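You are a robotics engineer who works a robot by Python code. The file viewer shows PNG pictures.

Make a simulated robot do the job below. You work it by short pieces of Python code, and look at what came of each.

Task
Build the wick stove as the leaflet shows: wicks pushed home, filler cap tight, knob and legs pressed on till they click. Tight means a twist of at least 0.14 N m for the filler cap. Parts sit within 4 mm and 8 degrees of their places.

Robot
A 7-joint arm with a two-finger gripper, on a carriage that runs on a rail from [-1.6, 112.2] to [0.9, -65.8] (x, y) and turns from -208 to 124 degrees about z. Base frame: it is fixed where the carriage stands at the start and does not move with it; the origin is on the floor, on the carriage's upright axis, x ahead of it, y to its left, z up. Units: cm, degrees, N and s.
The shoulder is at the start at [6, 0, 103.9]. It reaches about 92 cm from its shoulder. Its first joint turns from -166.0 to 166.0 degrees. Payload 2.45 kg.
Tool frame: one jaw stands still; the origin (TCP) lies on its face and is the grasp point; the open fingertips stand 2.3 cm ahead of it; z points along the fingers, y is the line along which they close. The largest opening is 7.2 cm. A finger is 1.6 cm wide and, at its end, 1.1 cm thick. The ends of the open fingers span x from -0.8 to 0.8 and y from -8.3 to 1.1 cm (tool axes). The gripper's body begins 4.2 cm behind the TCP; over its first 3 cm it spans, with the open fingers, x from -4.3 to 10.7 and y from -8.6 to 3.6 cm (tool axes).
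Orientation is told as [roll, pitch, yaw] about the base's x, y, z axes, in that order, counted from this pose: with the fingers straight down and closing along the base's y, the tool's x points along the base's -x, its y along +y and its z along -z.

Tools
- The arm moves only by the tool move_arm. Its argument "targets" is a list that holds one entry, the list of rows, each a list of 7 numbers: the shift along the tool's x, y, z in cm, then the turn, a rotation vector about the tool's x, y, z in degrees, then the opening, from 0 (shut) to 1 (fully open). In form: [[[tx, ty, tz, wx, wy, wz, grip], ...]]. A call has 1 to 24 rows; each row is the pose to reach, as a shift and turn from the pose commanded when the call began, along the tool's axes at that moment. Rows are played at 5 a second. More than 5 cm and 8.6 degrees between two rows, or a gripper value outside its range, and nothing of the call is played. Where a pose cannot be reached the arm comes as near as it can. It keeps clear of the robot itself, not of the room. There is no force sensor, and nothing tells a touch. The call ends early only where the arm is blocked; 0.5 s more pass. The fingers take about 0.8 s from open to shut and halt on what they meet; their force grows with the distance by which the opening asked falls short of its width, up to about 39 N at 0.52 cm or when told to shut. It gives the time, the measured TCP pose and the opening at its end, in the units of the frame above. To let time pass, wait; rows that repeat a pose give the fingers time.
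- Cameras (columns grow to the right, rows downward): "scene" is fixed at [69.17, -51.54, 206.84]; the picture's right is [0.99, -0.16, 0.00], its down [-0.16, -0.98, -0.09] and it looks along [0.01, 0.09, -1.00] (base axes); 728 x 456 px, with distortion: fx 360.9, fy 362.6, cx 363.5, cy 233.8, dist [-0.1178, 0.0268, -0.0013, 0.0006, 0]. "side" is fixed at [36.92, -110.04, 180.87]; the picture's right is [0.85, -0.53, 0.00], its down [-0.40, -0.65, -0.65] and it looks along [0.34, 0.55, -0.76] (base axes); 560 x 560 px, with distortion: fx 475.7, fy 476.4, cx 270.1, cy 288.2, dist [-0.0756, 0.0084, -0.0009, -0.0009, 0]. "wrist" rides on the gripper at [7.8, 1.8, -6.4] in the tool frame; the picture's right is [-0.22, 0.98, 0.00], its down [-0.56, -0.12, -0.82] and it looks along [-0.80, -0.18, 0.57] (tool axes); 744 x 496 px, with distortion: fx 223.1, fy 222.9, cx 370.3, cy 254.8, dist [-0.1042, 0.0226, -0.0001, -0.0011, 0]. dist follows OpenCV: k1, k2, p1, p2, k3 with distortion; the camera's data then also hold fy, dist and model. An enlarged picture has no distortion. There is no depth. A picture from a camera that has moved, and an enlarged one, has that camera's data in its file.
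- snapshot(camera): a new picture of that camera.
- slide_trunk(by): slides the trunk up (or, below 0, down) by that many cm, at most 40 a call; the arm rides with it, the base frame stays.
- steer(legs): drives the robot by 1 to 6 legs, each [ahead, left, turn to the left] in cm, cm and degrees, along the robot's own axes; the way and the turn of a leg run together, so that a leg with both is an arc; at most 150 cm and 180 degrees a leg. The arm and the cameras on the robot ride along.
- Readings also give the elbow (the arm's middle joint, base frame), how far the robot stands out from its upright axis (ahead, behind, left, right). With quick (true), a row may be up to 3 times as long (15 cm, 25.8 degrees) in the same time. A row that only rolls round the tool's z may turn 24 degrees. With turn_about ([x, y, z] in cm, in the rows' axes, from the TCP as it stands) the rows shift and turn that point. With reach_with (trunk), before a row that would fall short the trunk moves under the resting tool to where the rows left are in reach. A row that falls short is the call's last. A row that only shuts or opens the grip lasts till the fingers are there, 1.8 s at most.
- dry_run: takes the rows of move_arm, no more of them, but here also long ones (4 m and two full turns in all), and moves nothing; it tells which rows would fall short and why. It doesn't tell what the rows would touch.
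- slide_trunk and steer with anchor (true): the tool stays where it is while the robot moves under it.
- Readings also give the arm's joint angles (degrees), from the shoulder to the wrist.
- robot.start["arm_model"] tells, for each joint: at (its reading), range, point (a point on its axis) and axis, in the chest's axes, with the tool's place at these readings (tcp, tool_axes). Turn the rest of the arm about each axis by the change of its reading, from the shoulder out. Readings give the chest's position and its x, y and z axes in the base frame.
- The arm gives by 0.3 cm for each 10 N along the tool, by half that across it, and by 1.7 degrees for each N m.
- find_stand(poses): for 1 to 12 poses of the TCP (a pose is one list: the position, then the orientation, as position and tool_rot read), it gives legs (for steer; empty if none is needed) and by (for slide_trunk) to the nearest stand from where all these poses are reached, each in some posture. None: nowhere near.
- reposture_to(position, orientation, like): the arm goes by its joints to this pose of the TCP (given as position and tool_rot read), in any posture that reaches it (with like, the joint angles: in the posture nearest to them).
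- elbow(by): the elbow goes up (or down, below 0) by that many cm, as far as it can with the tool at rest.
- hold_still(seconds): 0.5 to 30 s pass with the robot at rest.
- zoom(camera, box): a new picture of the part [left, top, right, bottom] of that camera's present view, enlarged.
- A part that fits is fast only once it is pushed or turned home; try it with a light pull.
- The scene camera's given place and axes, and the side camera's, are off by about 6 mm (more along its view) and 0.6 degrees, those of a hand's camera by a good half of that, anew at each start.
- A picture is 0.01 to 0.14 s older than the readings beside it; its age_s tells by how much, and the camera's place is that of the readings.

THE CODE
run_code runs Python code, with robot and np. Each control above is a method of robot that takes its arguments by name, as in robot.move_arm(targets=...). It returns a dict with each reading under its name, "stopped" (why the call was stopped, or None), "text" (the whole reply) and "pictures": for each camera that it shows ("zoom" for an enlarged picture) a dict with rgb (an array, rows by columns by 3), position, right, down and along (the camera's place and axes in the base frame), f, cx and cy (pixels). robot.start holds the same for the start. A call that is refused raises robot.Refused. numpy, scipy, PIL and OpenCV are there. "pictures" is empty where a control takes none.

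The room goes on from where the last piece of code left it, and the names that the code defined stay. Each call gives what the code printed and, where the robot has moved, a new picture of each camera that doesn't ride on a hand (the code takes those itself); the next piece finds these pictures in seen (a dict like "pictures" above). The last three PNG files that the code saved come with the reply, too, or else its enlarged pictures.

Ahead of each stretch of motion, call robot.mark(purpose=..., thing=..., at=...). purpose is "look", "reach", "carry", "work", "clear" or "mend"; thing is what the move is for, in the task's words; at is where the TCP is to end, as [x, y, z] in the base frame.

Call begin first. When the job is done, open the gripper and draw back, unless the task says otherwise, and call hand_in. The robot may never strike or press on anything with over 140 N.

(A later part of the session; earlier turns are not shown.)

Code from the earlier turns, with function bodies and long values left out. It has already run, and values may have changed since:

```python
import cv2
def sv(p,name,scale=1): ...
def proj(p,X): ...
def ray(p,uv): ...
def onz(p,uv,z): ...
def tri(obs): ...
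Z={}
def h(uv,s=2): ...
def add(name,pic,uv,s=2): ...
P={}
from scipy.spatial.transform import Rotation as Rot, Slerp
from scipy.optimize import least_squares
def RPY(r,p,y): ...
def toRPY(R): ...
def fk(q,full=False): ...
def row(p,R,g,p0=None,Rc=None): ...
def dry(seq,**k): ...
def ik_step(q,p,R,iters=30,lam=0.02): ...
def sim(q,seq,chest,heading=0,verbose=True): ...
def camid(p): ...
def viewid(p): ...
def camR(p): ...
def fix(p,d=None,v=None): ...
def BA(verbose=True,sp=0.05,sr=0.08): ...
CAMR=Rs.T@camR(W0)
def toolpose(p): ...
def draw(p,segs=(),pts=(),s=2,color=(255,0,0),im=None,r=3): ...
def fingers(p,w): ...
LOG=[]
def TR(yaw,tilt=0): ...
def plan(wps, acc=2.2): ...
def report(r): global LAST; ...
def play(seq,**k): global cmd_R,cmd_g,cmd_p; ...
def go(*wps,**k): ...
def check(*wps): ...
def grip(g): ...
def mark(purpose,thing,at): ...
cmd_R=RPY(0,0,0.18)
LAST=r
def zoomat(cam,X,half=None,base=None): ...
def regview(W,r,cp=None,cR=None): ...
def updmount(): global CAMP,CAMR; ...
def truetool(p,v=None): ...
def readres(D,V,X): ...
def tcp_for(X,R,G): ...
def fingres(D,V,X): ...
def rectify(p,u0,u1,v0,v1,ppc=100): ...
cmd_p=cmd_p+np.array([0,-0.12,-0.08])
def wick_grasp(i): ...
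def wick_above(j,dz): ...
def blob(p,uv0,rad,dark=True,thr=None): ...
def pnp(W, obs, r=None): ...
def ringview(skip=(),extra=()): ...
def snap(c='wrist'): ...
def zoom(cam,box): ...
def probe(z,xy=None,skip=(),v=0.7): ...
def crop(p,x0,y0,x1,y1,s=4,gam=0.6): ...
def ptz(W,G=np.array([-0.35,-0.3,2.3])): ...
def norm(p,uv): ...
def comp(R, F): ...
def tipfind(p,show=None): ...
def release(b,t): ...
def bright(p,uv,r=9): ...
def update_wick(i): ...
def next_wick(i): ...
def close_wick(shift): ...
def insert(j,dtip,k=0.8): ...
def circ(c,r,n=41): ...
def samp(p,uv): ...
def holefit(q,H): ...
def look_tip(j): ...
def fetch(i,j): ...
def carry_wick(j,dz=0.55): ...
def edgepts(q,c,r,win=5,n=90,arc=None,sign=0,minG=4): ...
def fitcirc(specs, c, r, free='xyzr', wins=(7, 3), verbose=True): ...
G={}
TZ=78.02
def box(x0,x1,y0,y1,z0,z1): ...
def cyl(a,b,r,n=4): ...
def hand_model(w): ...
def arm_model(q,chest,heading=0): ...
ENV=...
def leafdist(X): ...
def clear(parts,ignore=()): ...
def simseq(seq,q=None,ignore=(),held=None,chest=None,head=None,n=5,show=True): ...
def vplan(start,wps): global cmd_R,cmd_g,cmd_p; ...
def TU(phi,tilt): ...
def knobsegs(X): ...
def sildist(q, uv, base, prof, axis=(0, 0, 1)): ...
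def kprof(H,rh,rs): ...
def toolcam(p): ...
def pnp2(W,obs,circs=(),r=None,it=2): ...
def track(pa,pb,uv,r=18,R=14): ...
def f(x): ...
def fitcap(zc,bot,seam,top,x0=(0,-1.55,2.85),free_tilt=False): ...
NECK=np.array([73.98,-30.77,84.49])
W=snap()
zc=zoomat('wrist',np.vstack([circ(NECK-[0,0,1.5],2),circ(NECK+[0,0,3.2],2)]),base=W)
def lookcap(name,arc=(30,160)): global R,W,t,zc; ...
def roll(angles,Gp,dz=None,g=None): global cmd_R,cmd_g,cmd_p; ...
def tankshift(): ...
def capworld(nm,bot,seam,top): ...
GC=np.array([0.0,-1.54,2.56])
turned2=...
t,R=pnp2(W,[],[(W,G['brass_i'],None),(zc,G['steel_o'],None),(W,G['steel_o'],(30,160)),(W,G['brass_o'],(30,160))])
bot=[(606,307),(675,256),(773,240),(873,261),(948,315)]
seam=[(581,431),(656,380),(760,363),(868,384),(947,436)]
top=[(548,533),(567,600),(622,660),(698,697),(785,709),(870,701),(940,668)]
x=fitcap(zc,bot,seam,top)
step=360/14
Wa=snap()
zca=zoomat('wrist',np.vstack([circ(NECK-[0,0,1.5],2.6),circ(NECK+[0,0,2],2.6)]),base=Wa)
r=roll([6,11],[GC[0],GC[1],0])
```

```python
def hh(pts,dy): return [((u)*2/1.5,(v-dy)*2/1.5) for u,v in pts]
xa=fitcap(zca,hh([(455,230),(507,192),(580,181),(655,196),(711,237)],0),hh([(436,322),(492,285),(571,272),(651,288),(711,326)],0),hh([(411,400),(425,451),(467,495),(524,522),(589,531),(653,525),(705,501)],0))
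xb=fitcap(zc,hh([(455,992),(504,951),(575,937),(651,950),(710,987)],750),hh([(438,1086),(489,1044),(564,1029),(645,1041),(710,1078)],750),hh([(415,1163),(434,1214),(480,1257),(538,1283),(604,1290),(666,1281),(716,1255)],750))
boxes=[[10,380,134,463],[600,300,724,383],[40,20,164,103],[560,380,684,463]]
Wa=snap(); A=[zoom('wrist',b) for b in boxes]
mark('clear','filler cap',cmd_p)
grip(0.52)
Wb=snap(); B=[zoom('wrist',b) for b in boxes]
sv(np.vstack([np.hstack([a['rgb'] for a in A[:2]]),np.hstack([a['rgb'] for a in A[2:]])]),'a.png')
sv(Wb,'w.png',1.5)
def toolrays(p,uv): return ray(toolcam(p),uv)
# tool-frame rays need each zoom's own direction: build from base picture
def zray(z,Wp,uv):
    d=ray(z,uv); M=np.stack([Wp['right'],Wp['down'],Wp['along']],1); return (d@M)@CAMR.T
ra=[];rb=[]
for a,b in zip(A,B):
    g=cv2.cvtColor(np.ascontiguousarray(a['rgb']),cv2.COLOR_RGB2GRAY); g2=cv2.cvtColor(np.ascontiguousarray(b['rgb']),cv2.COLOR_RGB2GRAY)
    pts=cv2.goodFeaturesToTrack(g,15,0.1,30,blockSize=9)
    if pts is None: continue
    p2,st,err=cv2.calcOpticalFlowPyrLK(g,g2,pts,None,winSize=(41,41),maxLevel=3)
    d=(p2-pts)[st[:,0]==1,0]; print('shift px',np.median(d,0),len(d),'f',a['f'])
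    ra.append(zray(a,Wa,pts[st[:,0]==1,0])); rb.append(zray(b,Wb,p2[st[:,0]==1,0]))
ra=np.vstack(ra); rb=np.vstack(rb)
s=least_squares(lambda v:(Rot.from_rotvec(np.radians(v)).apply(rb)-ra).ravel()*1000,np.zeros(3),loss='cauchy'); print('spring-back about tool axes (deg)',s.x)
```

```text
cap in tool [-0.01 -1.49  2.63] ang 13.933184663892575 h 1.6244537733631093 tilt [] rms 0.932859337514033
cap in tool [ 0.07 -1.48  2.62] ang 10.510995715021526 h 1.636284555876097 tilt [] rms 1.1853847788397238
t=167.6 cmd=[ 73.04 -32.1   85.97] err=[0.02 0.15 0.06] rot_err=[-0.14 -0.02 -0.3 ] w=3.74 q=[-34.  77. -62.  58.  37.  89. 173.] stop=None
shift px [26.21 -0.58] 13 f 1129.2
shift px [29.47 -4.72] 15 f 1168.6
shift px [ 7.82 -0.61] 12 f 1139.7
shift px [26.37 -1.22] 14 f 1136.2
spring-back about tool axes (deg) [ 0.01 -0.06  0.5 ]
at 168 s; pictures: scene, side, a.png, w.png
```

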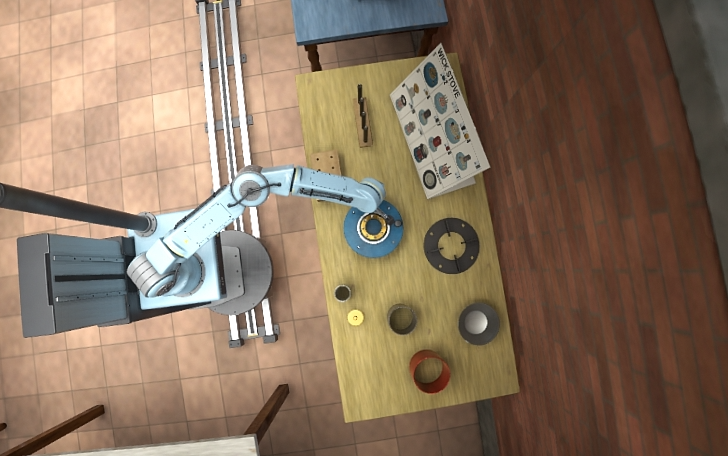

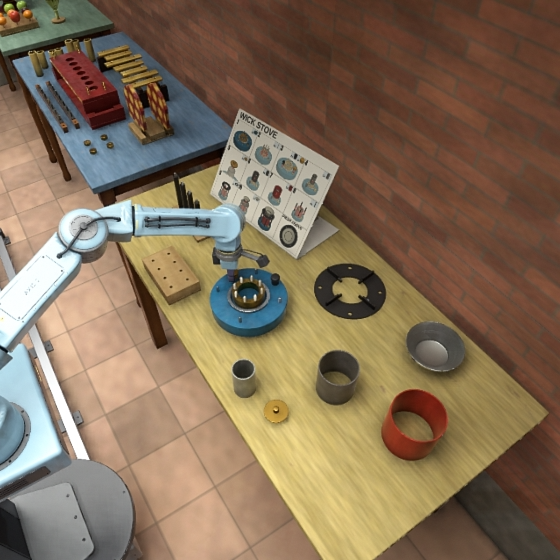

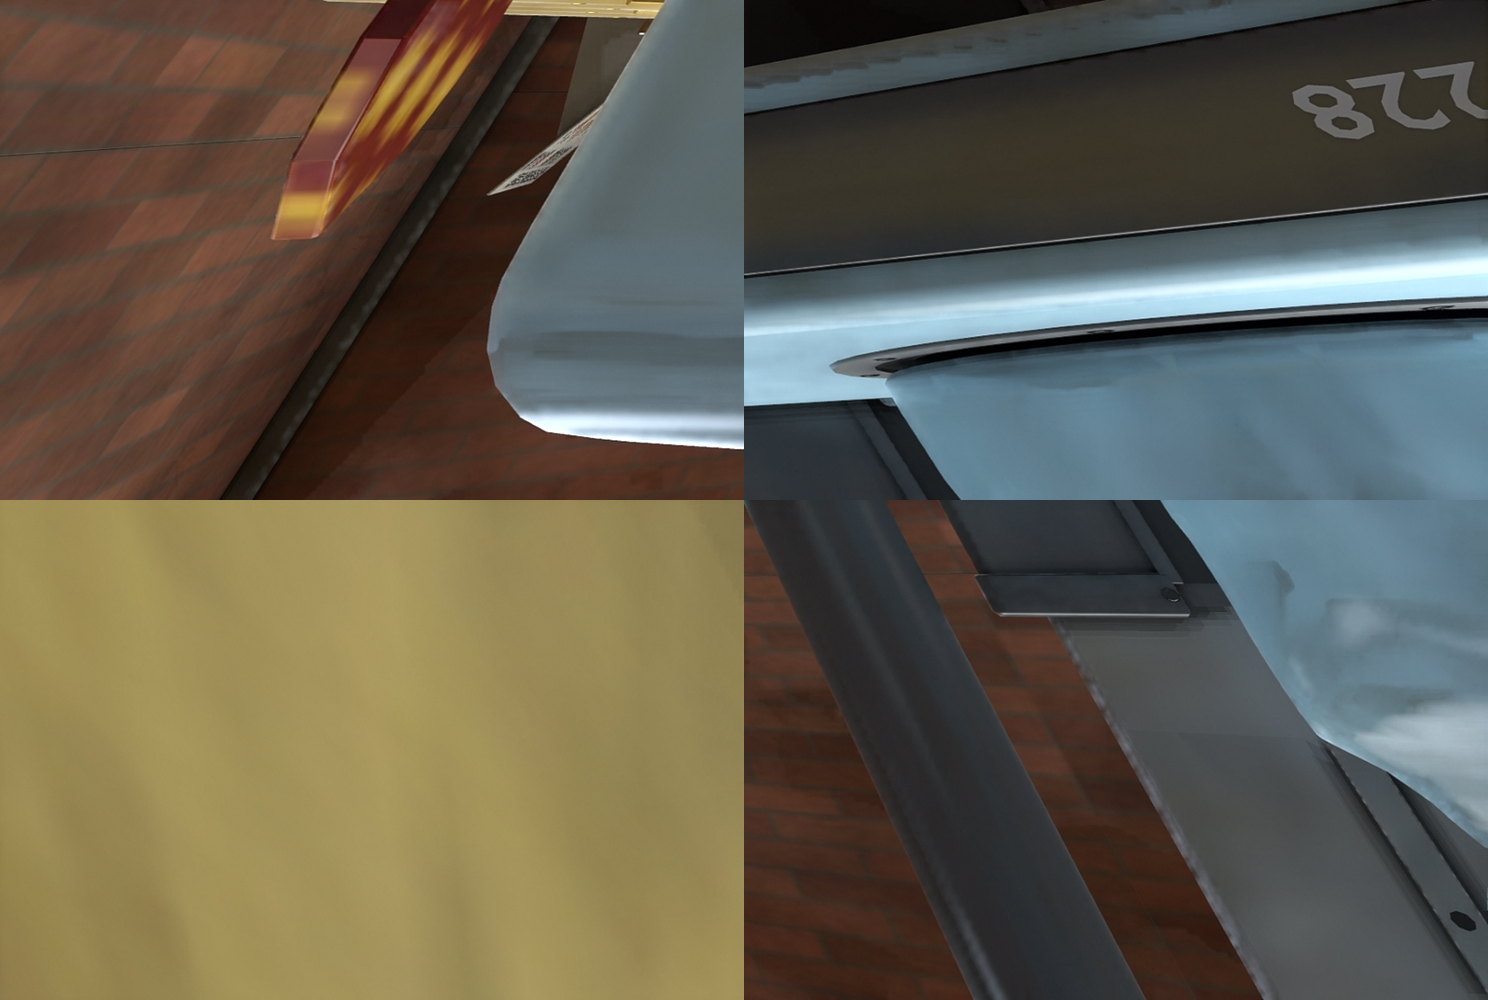

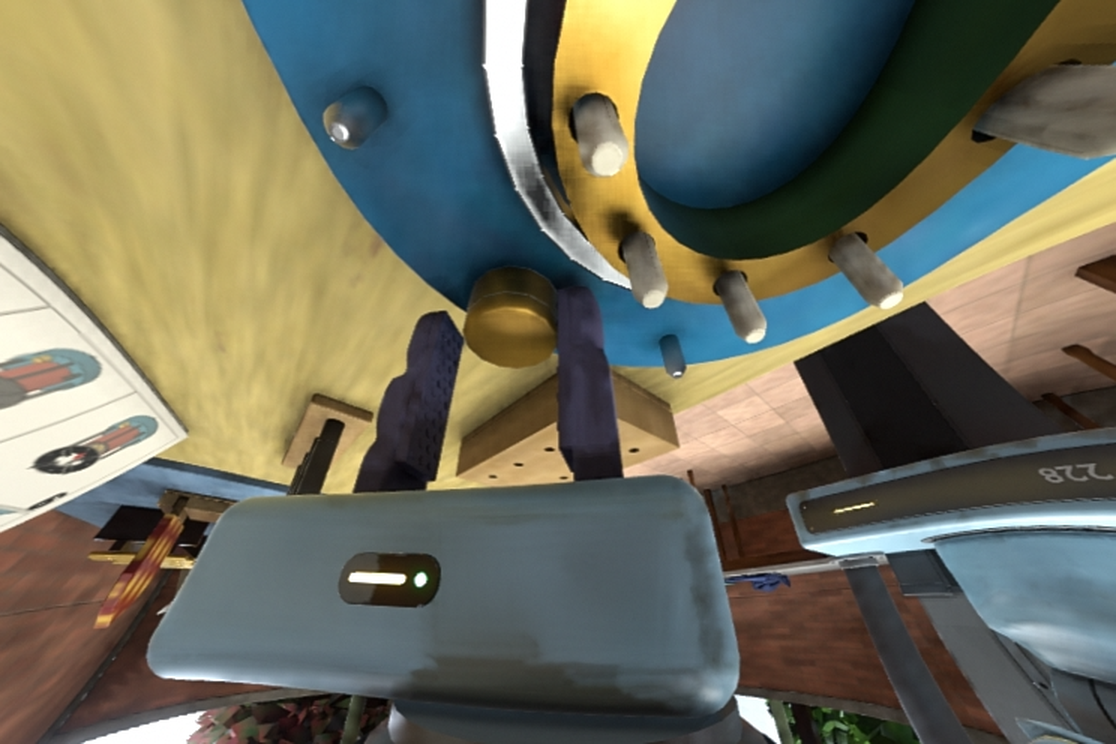

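```python
ENV['cap']=(73.98,-30.77,1.55,78.02,85.05); ENV.pop('neck',None)
T1=np.array([60.65,-59.69,86.95]); R1=RPY(0,0,215); G1=np.array([0,-2.68,-0.6])   # tube top centre in the tool
ph=tcp_for(T1,R1,G1+[0,-0.45,0])+[0,0,4.6]
up=cmd_p+cmd_R[:,1]*0.25+[0,0,2.2]
wps=[dict(p=up,g=0.54,v=2.0,b=0.5),dict(p=up+[0,0,5.5],R=RPY(0,0,150),g=0.6,b=3),dict(p=ph+[0.5,1.5,2.5],R=R1,g=0.92,b=2),dict(p=ph,R=R1,g=0.92,v=2.5)]
simseq(plan(wps),n=6); check(*wps)
zt=zoomat('scene',np.vstack([circ(T1,4),circ((63.51,-69.2,79),4)])); sv(draw(fix(zt),[circ(T1,2.68),circ((63.51,-69.2,79.12),2.87)],s=2),'zt.png')
```

```text
rows 13 ikerr 0.00 q_end [ -8.  55. -43.  87.  25.  65.  80.] q4min 58 q7 80..172 | fixed/cap 0.5@0, moving/cap 0.6@0, fixed/wicks 1.0@0, fixed/tube1 1.8@12, moving/tube1 1.9@12, fixed/tank 2.5@0
13 rows; every row is in reach
at 168 s; pictures: scene, side, zt.png
```

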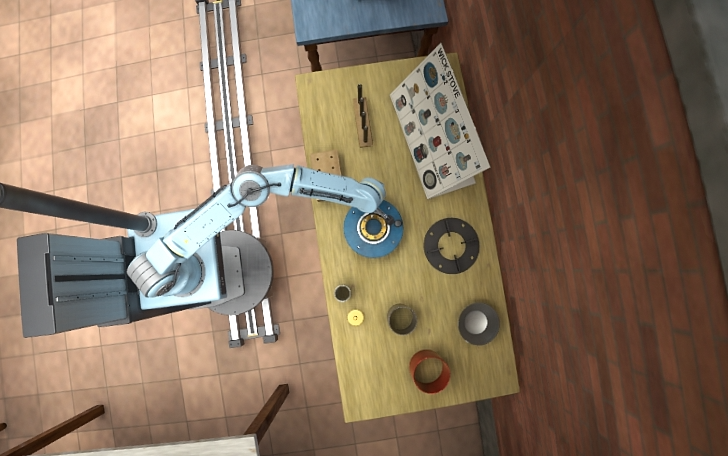

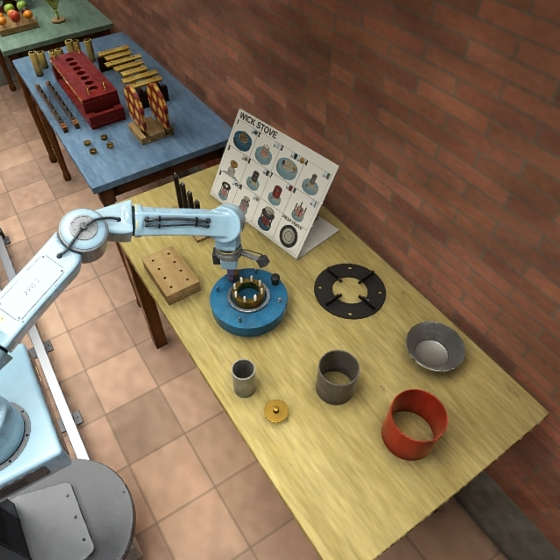

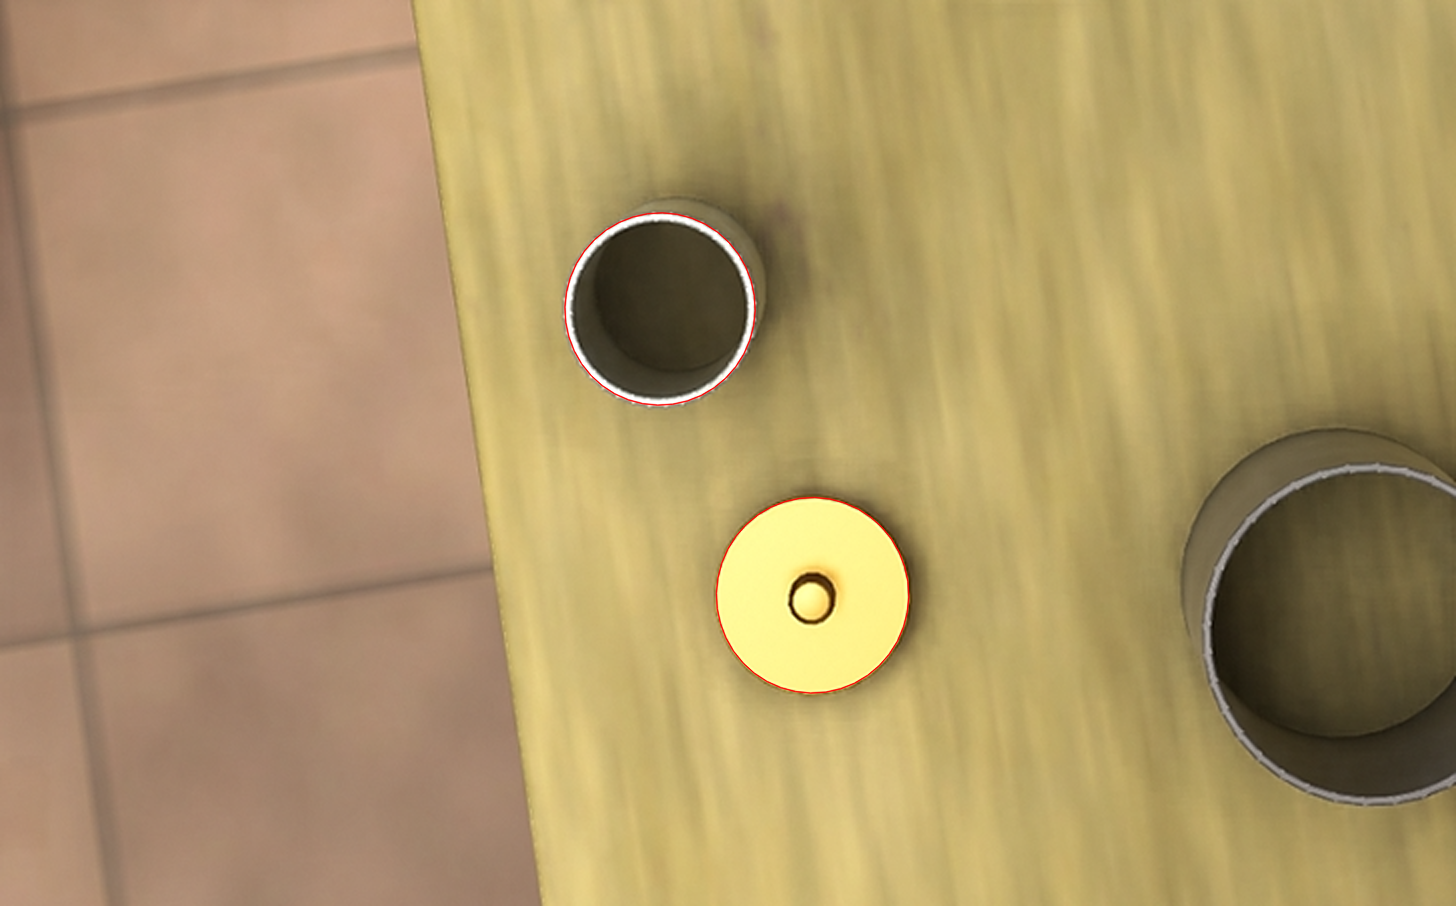

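```python
mark('reach','inner tube',tcp_for(T1,R1,G1))
go(*wps)
W=snap(); sv(W,'w.png',1.5)
zc=zoomat('wrist',np.vstack([circ(T1,3.2),circ(T1-[0,0,8.9],3.2)]),base=W); Z['w26']=zc; Z['w26W']=W
t,R=pnp2(W,[],[(zc,G['tube1'],None),(zc,G['tube1_i'],None)])
sv(draw(fix(zc),[circ(T1,2.68),circ(T1,2.46),circ([T1[0],T1[1],TZ],2.68)],s=2),'zc.png')
```

```text
t=171.0 cmd=[ 62.45 -62.25  90.95] err=[-0.13  0.15 -0.05] rot_err=[ 0.06 -0.08 -0.1 ] w=6.54 q=[ -8.  55. -43.  87.  25.  65.  80.] stop=None
pnp rms=1.04 sd [0.02 0.03 0.03 0.09 0.08 0.09] true-cmd [0.1  0.12 0.07] rot [ 0.08  0.06 -0.12]
at 171 s; pictures: scene, side, w.png, zc.png
```

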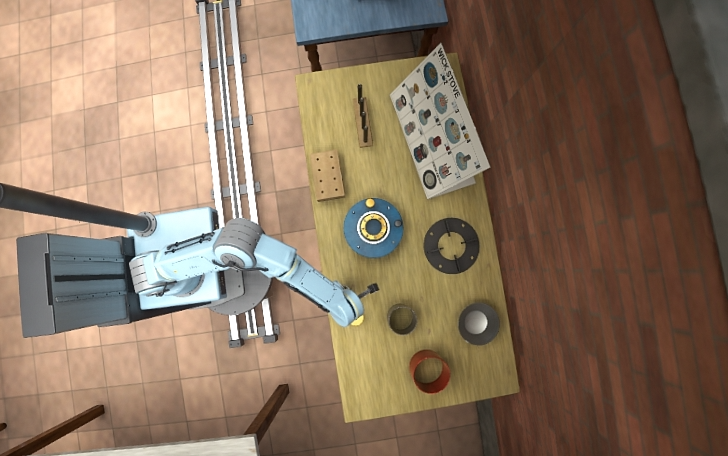

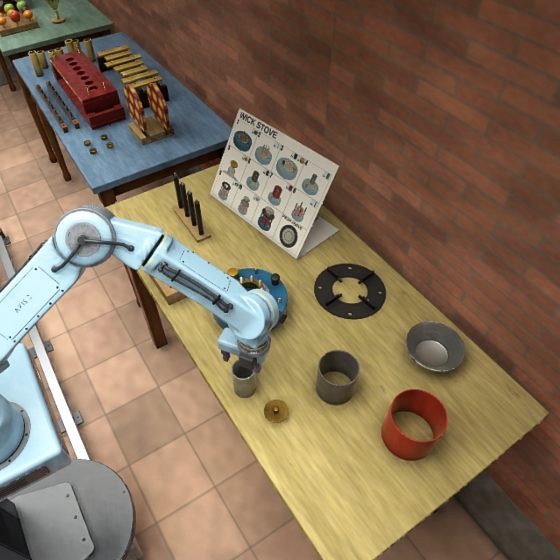

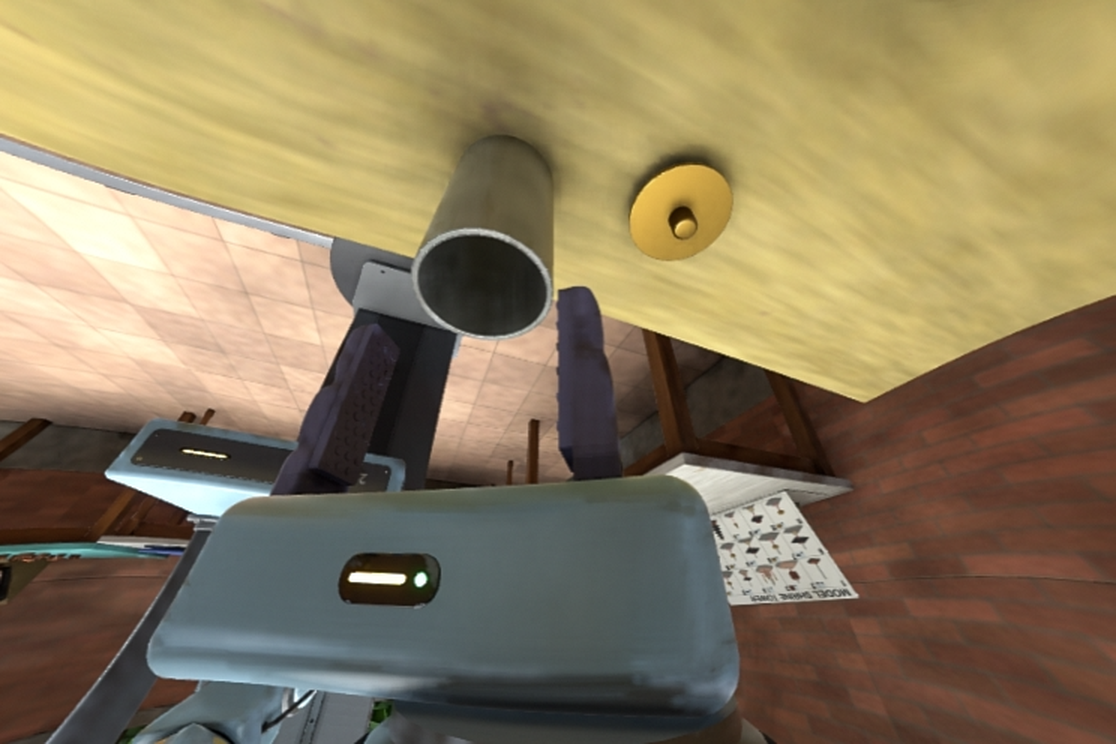

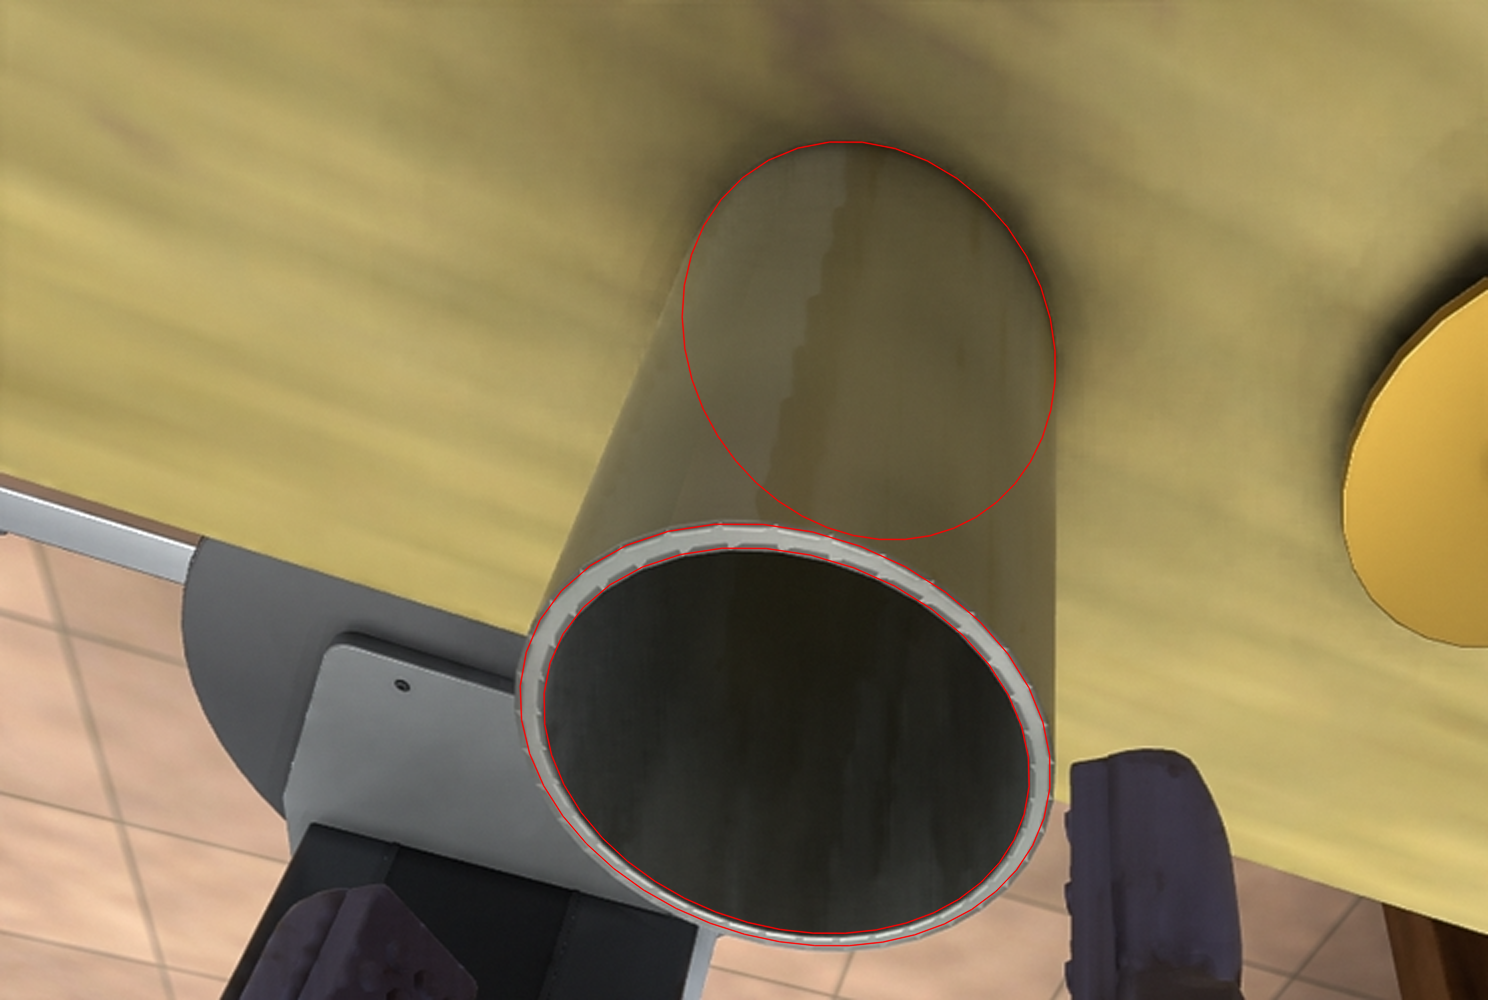

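```python
Z['w26_spr']=zoomat('wrist',circ((63.51,-69.2,79.5),3.3),base=W)
G1=np.array([0,-2.70,-0.6]); off=np.array([0.08,0.1,0.1])
pg=tcp_for(T1,R1,G1+[0,-0.06,0])-off
go(dict(p=pg+R1[:,1]*0.35+[0,0,0.8],v=2.2,b=0.4),dict(p=pg,v=1.0))
grip(0.68)
TC=np.array([73.99,-39.16,82.95]); L1=8.93
R1b=RPY(0,0,225)
ph=tcp_for([TC[0],TC[1],87.9+L1],R1b,G1)-[0,0,0.05]
wps=[dict(p=cmd_p+[0.5,0.8,11.5],R=R1,v=4.0,b=5),dict(p=ph+[0,0,1.6],R=R1b,v=4.0,b=1.5),dict(p=ph,R=R1b,v=1.5)]
held=np.vstack(cyl(G1,G1+[0,0,L1],2.7,6))
simseq(plan(wps),ignore=('tube1',),held=held,n=6)
mark('carry','inner tube',tcp_for(TC+[0,0,L1],R1b,G1))
go(*wps)
W=snap(); sv(W,'w.png',1.5)
zc=zoomat('wrist',np.vstack([circ(TC+[0,0,1],5.7),circ(TC+[0,0,7],3)]),base=W); Z['w27']=zc; Z['w27W']=W; sv(zc,'zc.png',2)
```

```text
t=172.1 cmd=[ 62.15 -62.05  86.25] err=[0.16 0.05 0.15] rot_err=[ 0.06 -0.08 -0.1 ] w=6.54 q=[ -8.  58. -41.  89.  30.  60.  79.] stop=None
t=172.8 cmd=[ 62.15 -62.05  86.25] err=[0.13 0.06 0.17] rot_err=[ 0.06 -0.08 -0.1 ] w=5.27 q=[ -8.  58. -41.  89.  30.  60.  79.] stop=None
 rows 11 ikerr 0.00 q_end [-18.  66. -42.  47.  11.  93.  95.] q4min 47 q7 80..95 | held/wicks 0.5@10, held/table 2.2@0, held/spr 4.3@0, held/stud3 4.7@6, held/knob 4.8@10, held/tank 4.9@10
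t=175.6 cmd=[ 75.9  -41.07  96.18] err=[-0.01  0.2  -0.04] rot_err=[-0.07 -0.07  0.  ] w=5.27 q=[-18.  66. -42.  47.  11.  93.  95.] stop=None
at 176 s; pictures: scene, side, w.png, zc.png
```

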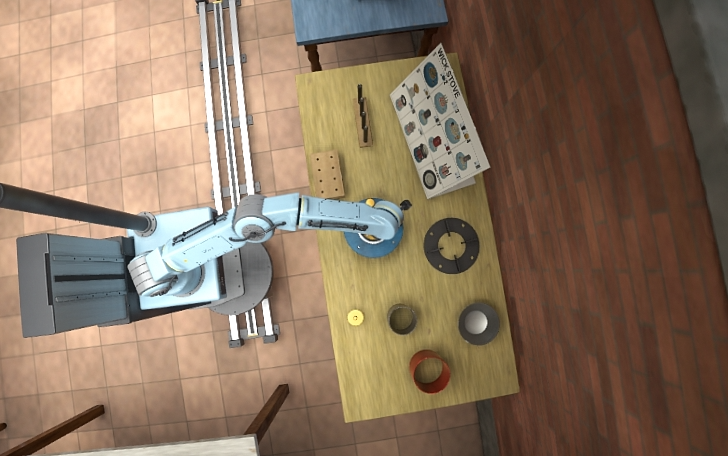

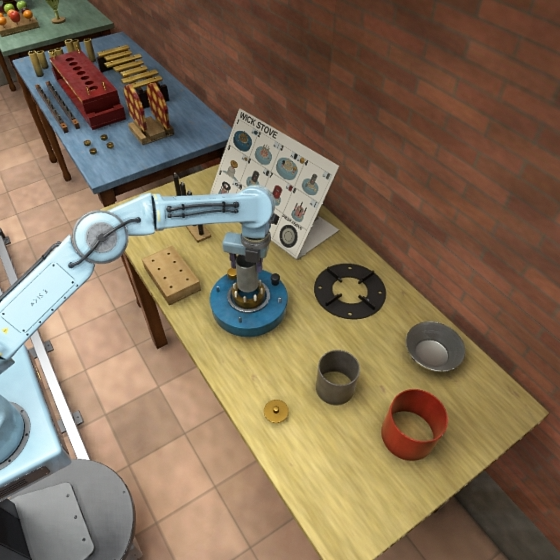

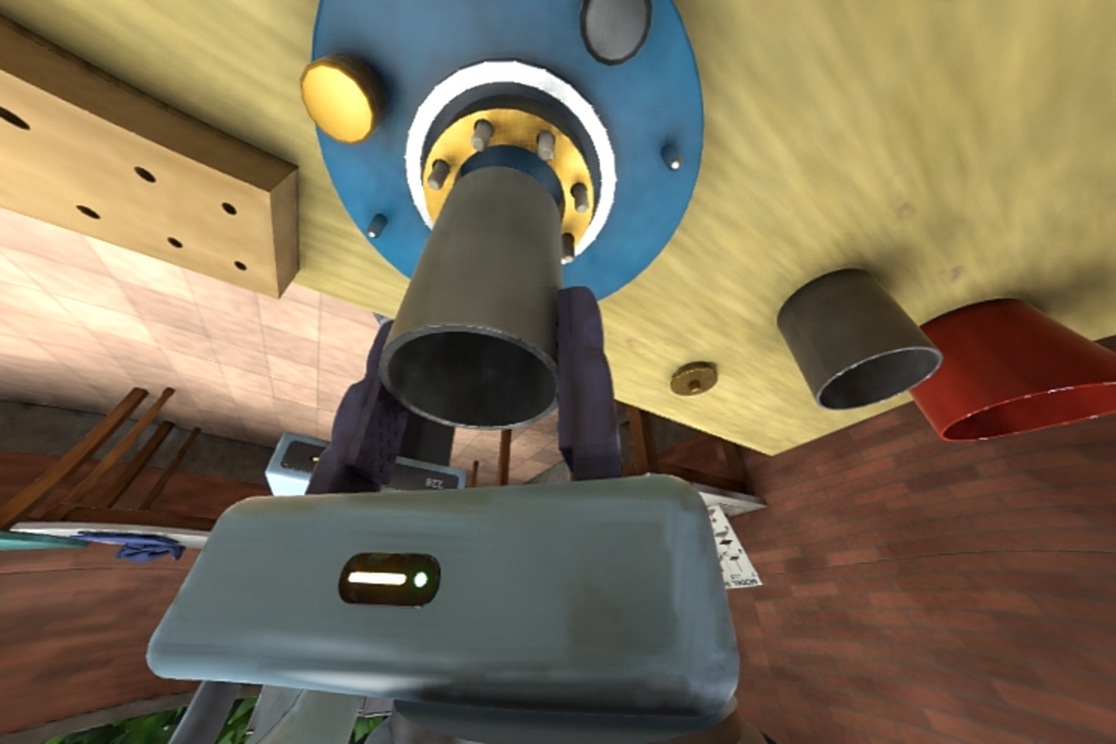

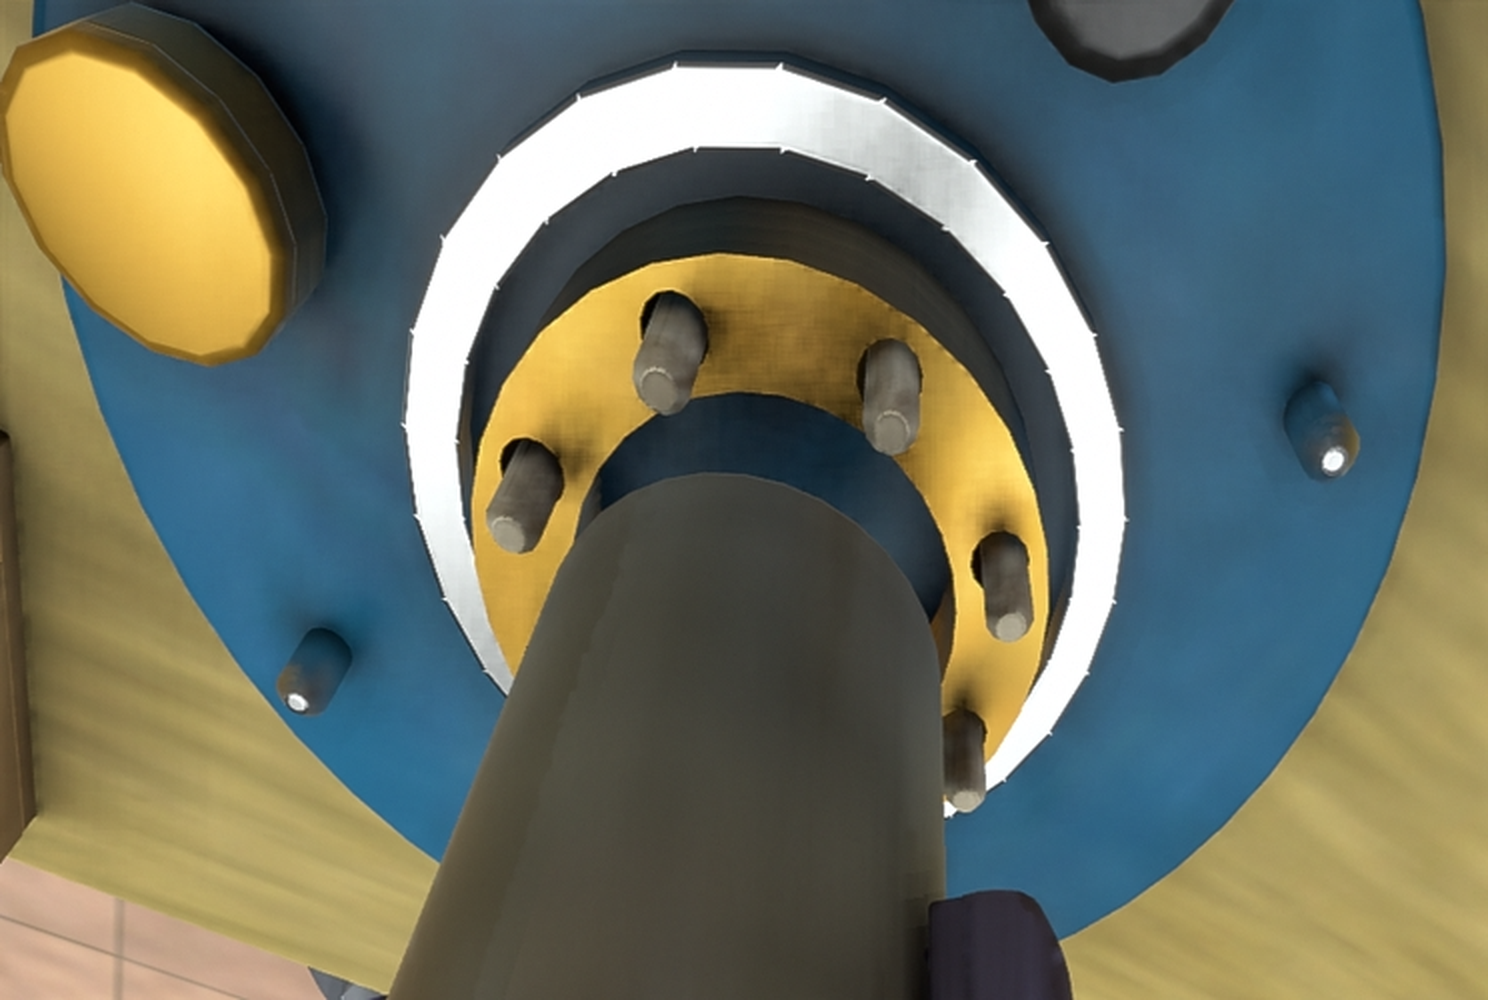

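```python
def ang0(R): # world angle of the camera side
    return np.degrees(np.arctan2(R[1,0],R[0,0]))
a0=ang0(cmd_R)
t,R=pnp2(W,[(zc,P['stud0'],h((297,702))),(zc,P['stud2'],h((1332,460)))],[(zc,G['steel_o'],(a0-100,a0+100)),(zc,G['brass_o'],(a0-80,a0+80)),(zc,G['brass_i'],(a0-50,a0+50))])
top=t+R@G1
zt=zoomat('wrist',circ(top,3.0),base=W)
ct=fitcirc([(zt,(a0+100,a0+260))],top,2.71,free='xy'); ct=fitcirc([(zt,)],top,2.46,free='xyz')
cb=fitcirc([(zc,(a0-70,a0+70))],np.r_[top[:2],ct[2]-L1],2.71,free='xy')
im=draw(fix(zc),[circ(cb[:3],cb[3])]+[circ(G[k][:3],G[k][3]) for k in ('steel_o','steel_i','brass_i','brass_o')],[P['stud0'],P['stud2']],s=2); sv(im,'zc.png')
sv(draw(fix(zt),[circ(ct[:3],2.46),circ(ct[:3],2.71)],s=2),'zt.png')
```

```text
pnp rms=0.37 sd [0.03 0.03 0.02 0.09 0.08 0.08] true-cmd [0.06 0.15 0.08] rot [-0.03 -0.18 -0.01]
circle [ 74.07 -39.02  96.85   2.71] n 78 mad 0.005
circle [ 74.07 -39.03  96.84   2.46] n 87 mad 0.003
circle [ 74.1  -39.01  87.91   2.71] n 85 mad 0.005
at 176 s; pictures: zc.png, zt.png
```

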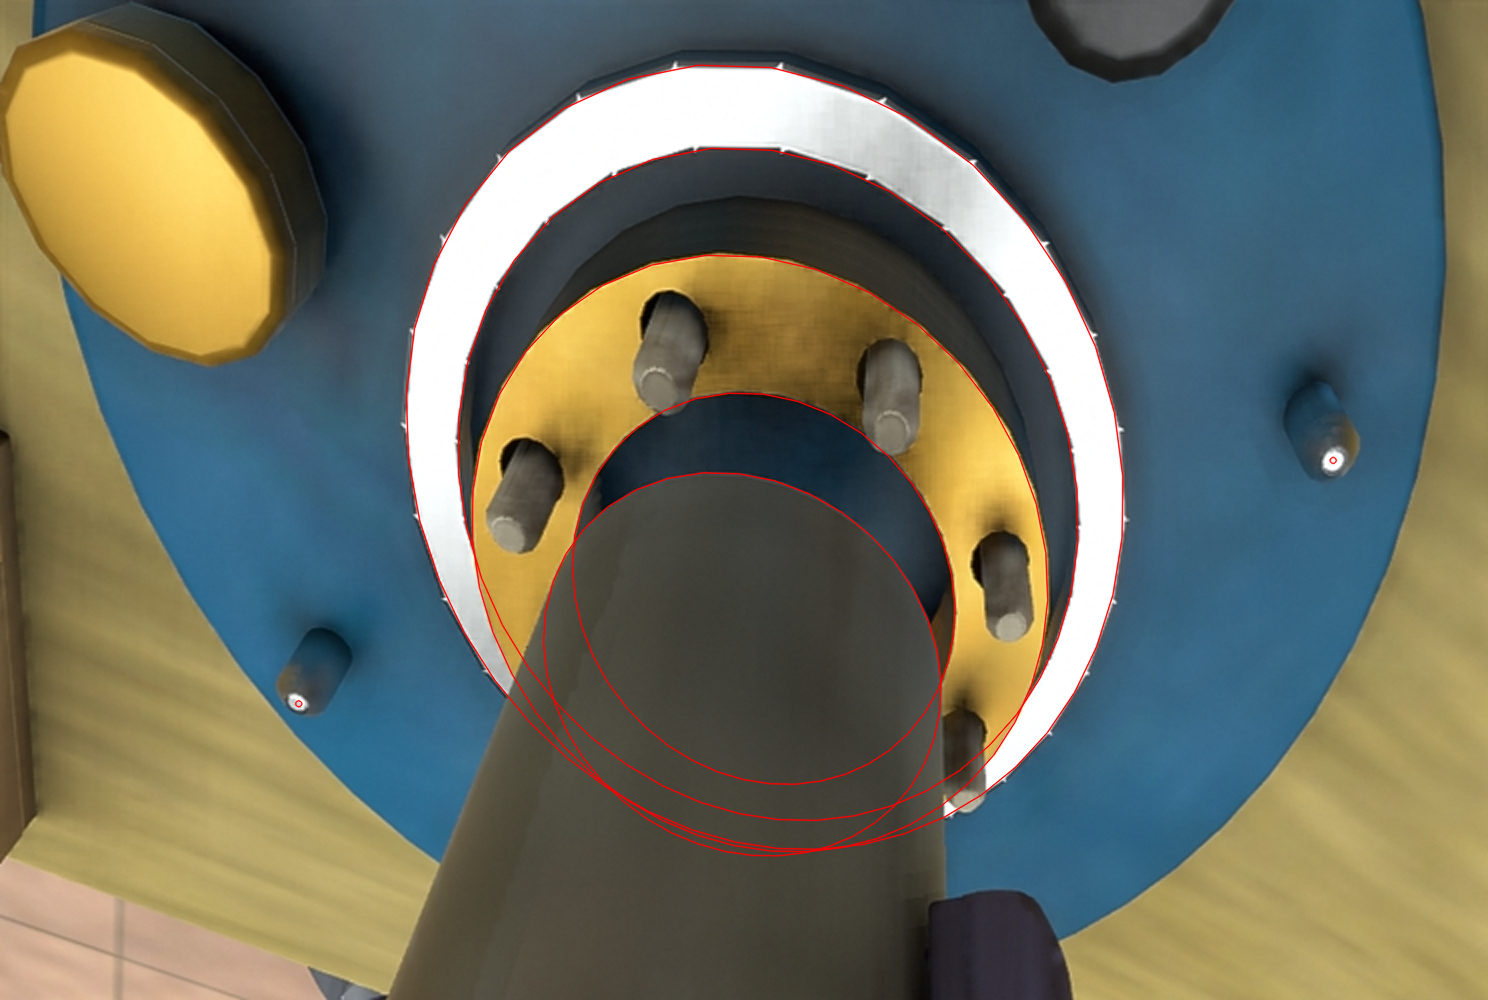

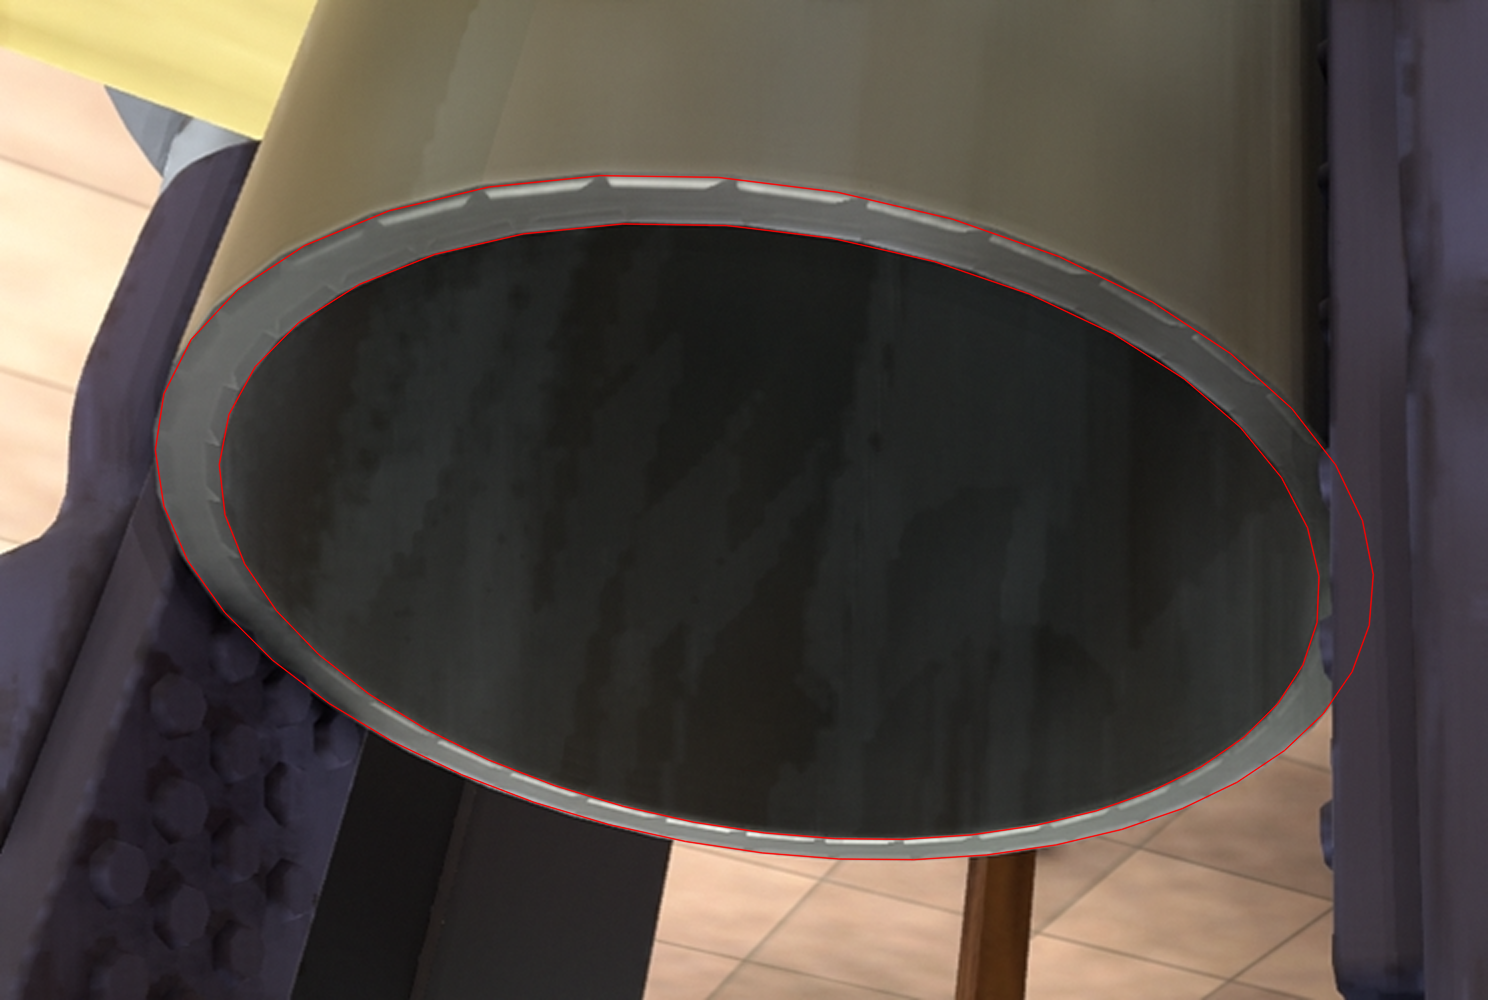

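```python
d=np.array([TC[0]-cb[0],TC[1]-cb[1],0]); p0=cmd_p+d; zb=cb[2]
r=go(dict(p=p0-[0,0,zb-86.2],v=1.4,b=0.3),dict(p=p0-[0,0,zb-85.0],v=0.9))
if LOG[-1][3][2]<0.25:
    go(dict(p=p0-[0,0,zb-82.95+0.12],v=1.0))
W=snap(); sv(W,'w.png',1.5)
zc=zoomat('wrist',np.vstack([circ(TC+[0,0,1],5.7),circ(TC+[0,0,7],3)]),base=W); Z['w28']=zc; Z['w28W']=W
t,R=pnp2(W,[],[(zc,G['steel_o'],(a0-100,a0+100)),(zc,G['brass_o'],(a0-80,a0+80))])
top=t+R@G1; zt=zoomat('wrist',circ(top,3.0),base=W); ct=fitcirc([(zt,)],top,2.46,free='xyz')
im=draw(fix(zc),[circ(ct[:3],2.71)]+[circ(G[k][:3],G[k][3]) for k in ('steel_o','steel_i','brass_i','brass_o')],s=2); sv(im,'zc.png')
```

```text
t=176.6 cmd=[ 75.79 -41.22  93.27] err=[0.05 0.2  0.1 ] rot_err=[-0.07 -0.07 -0.1 ] w=5.27 q=[-18.  67. -41.  49.  13.  88.  96.] stop=None
t=177.7 cmd=[ 75.79 -41.22  91.1 ] err=[-0.08  0.18  0.2 ] rot_err=[-0.07 -0.07  0.  ] w=5.27 q=[-18.  68. -41.  50.  14.  86.  97.] stop=None
pnp rms=0.37 sd [0.02 0.03 0.02 0.09 0.08 0.09] true-cmd [0.1  0.13 0.29] rot [-0.06 -0.19 -0.05]
circle [ 73.99 -39.21  91.97   2.46] n 90 mad 0.003
at 178 s; pictures: scene, side, w.png, zc.png
```

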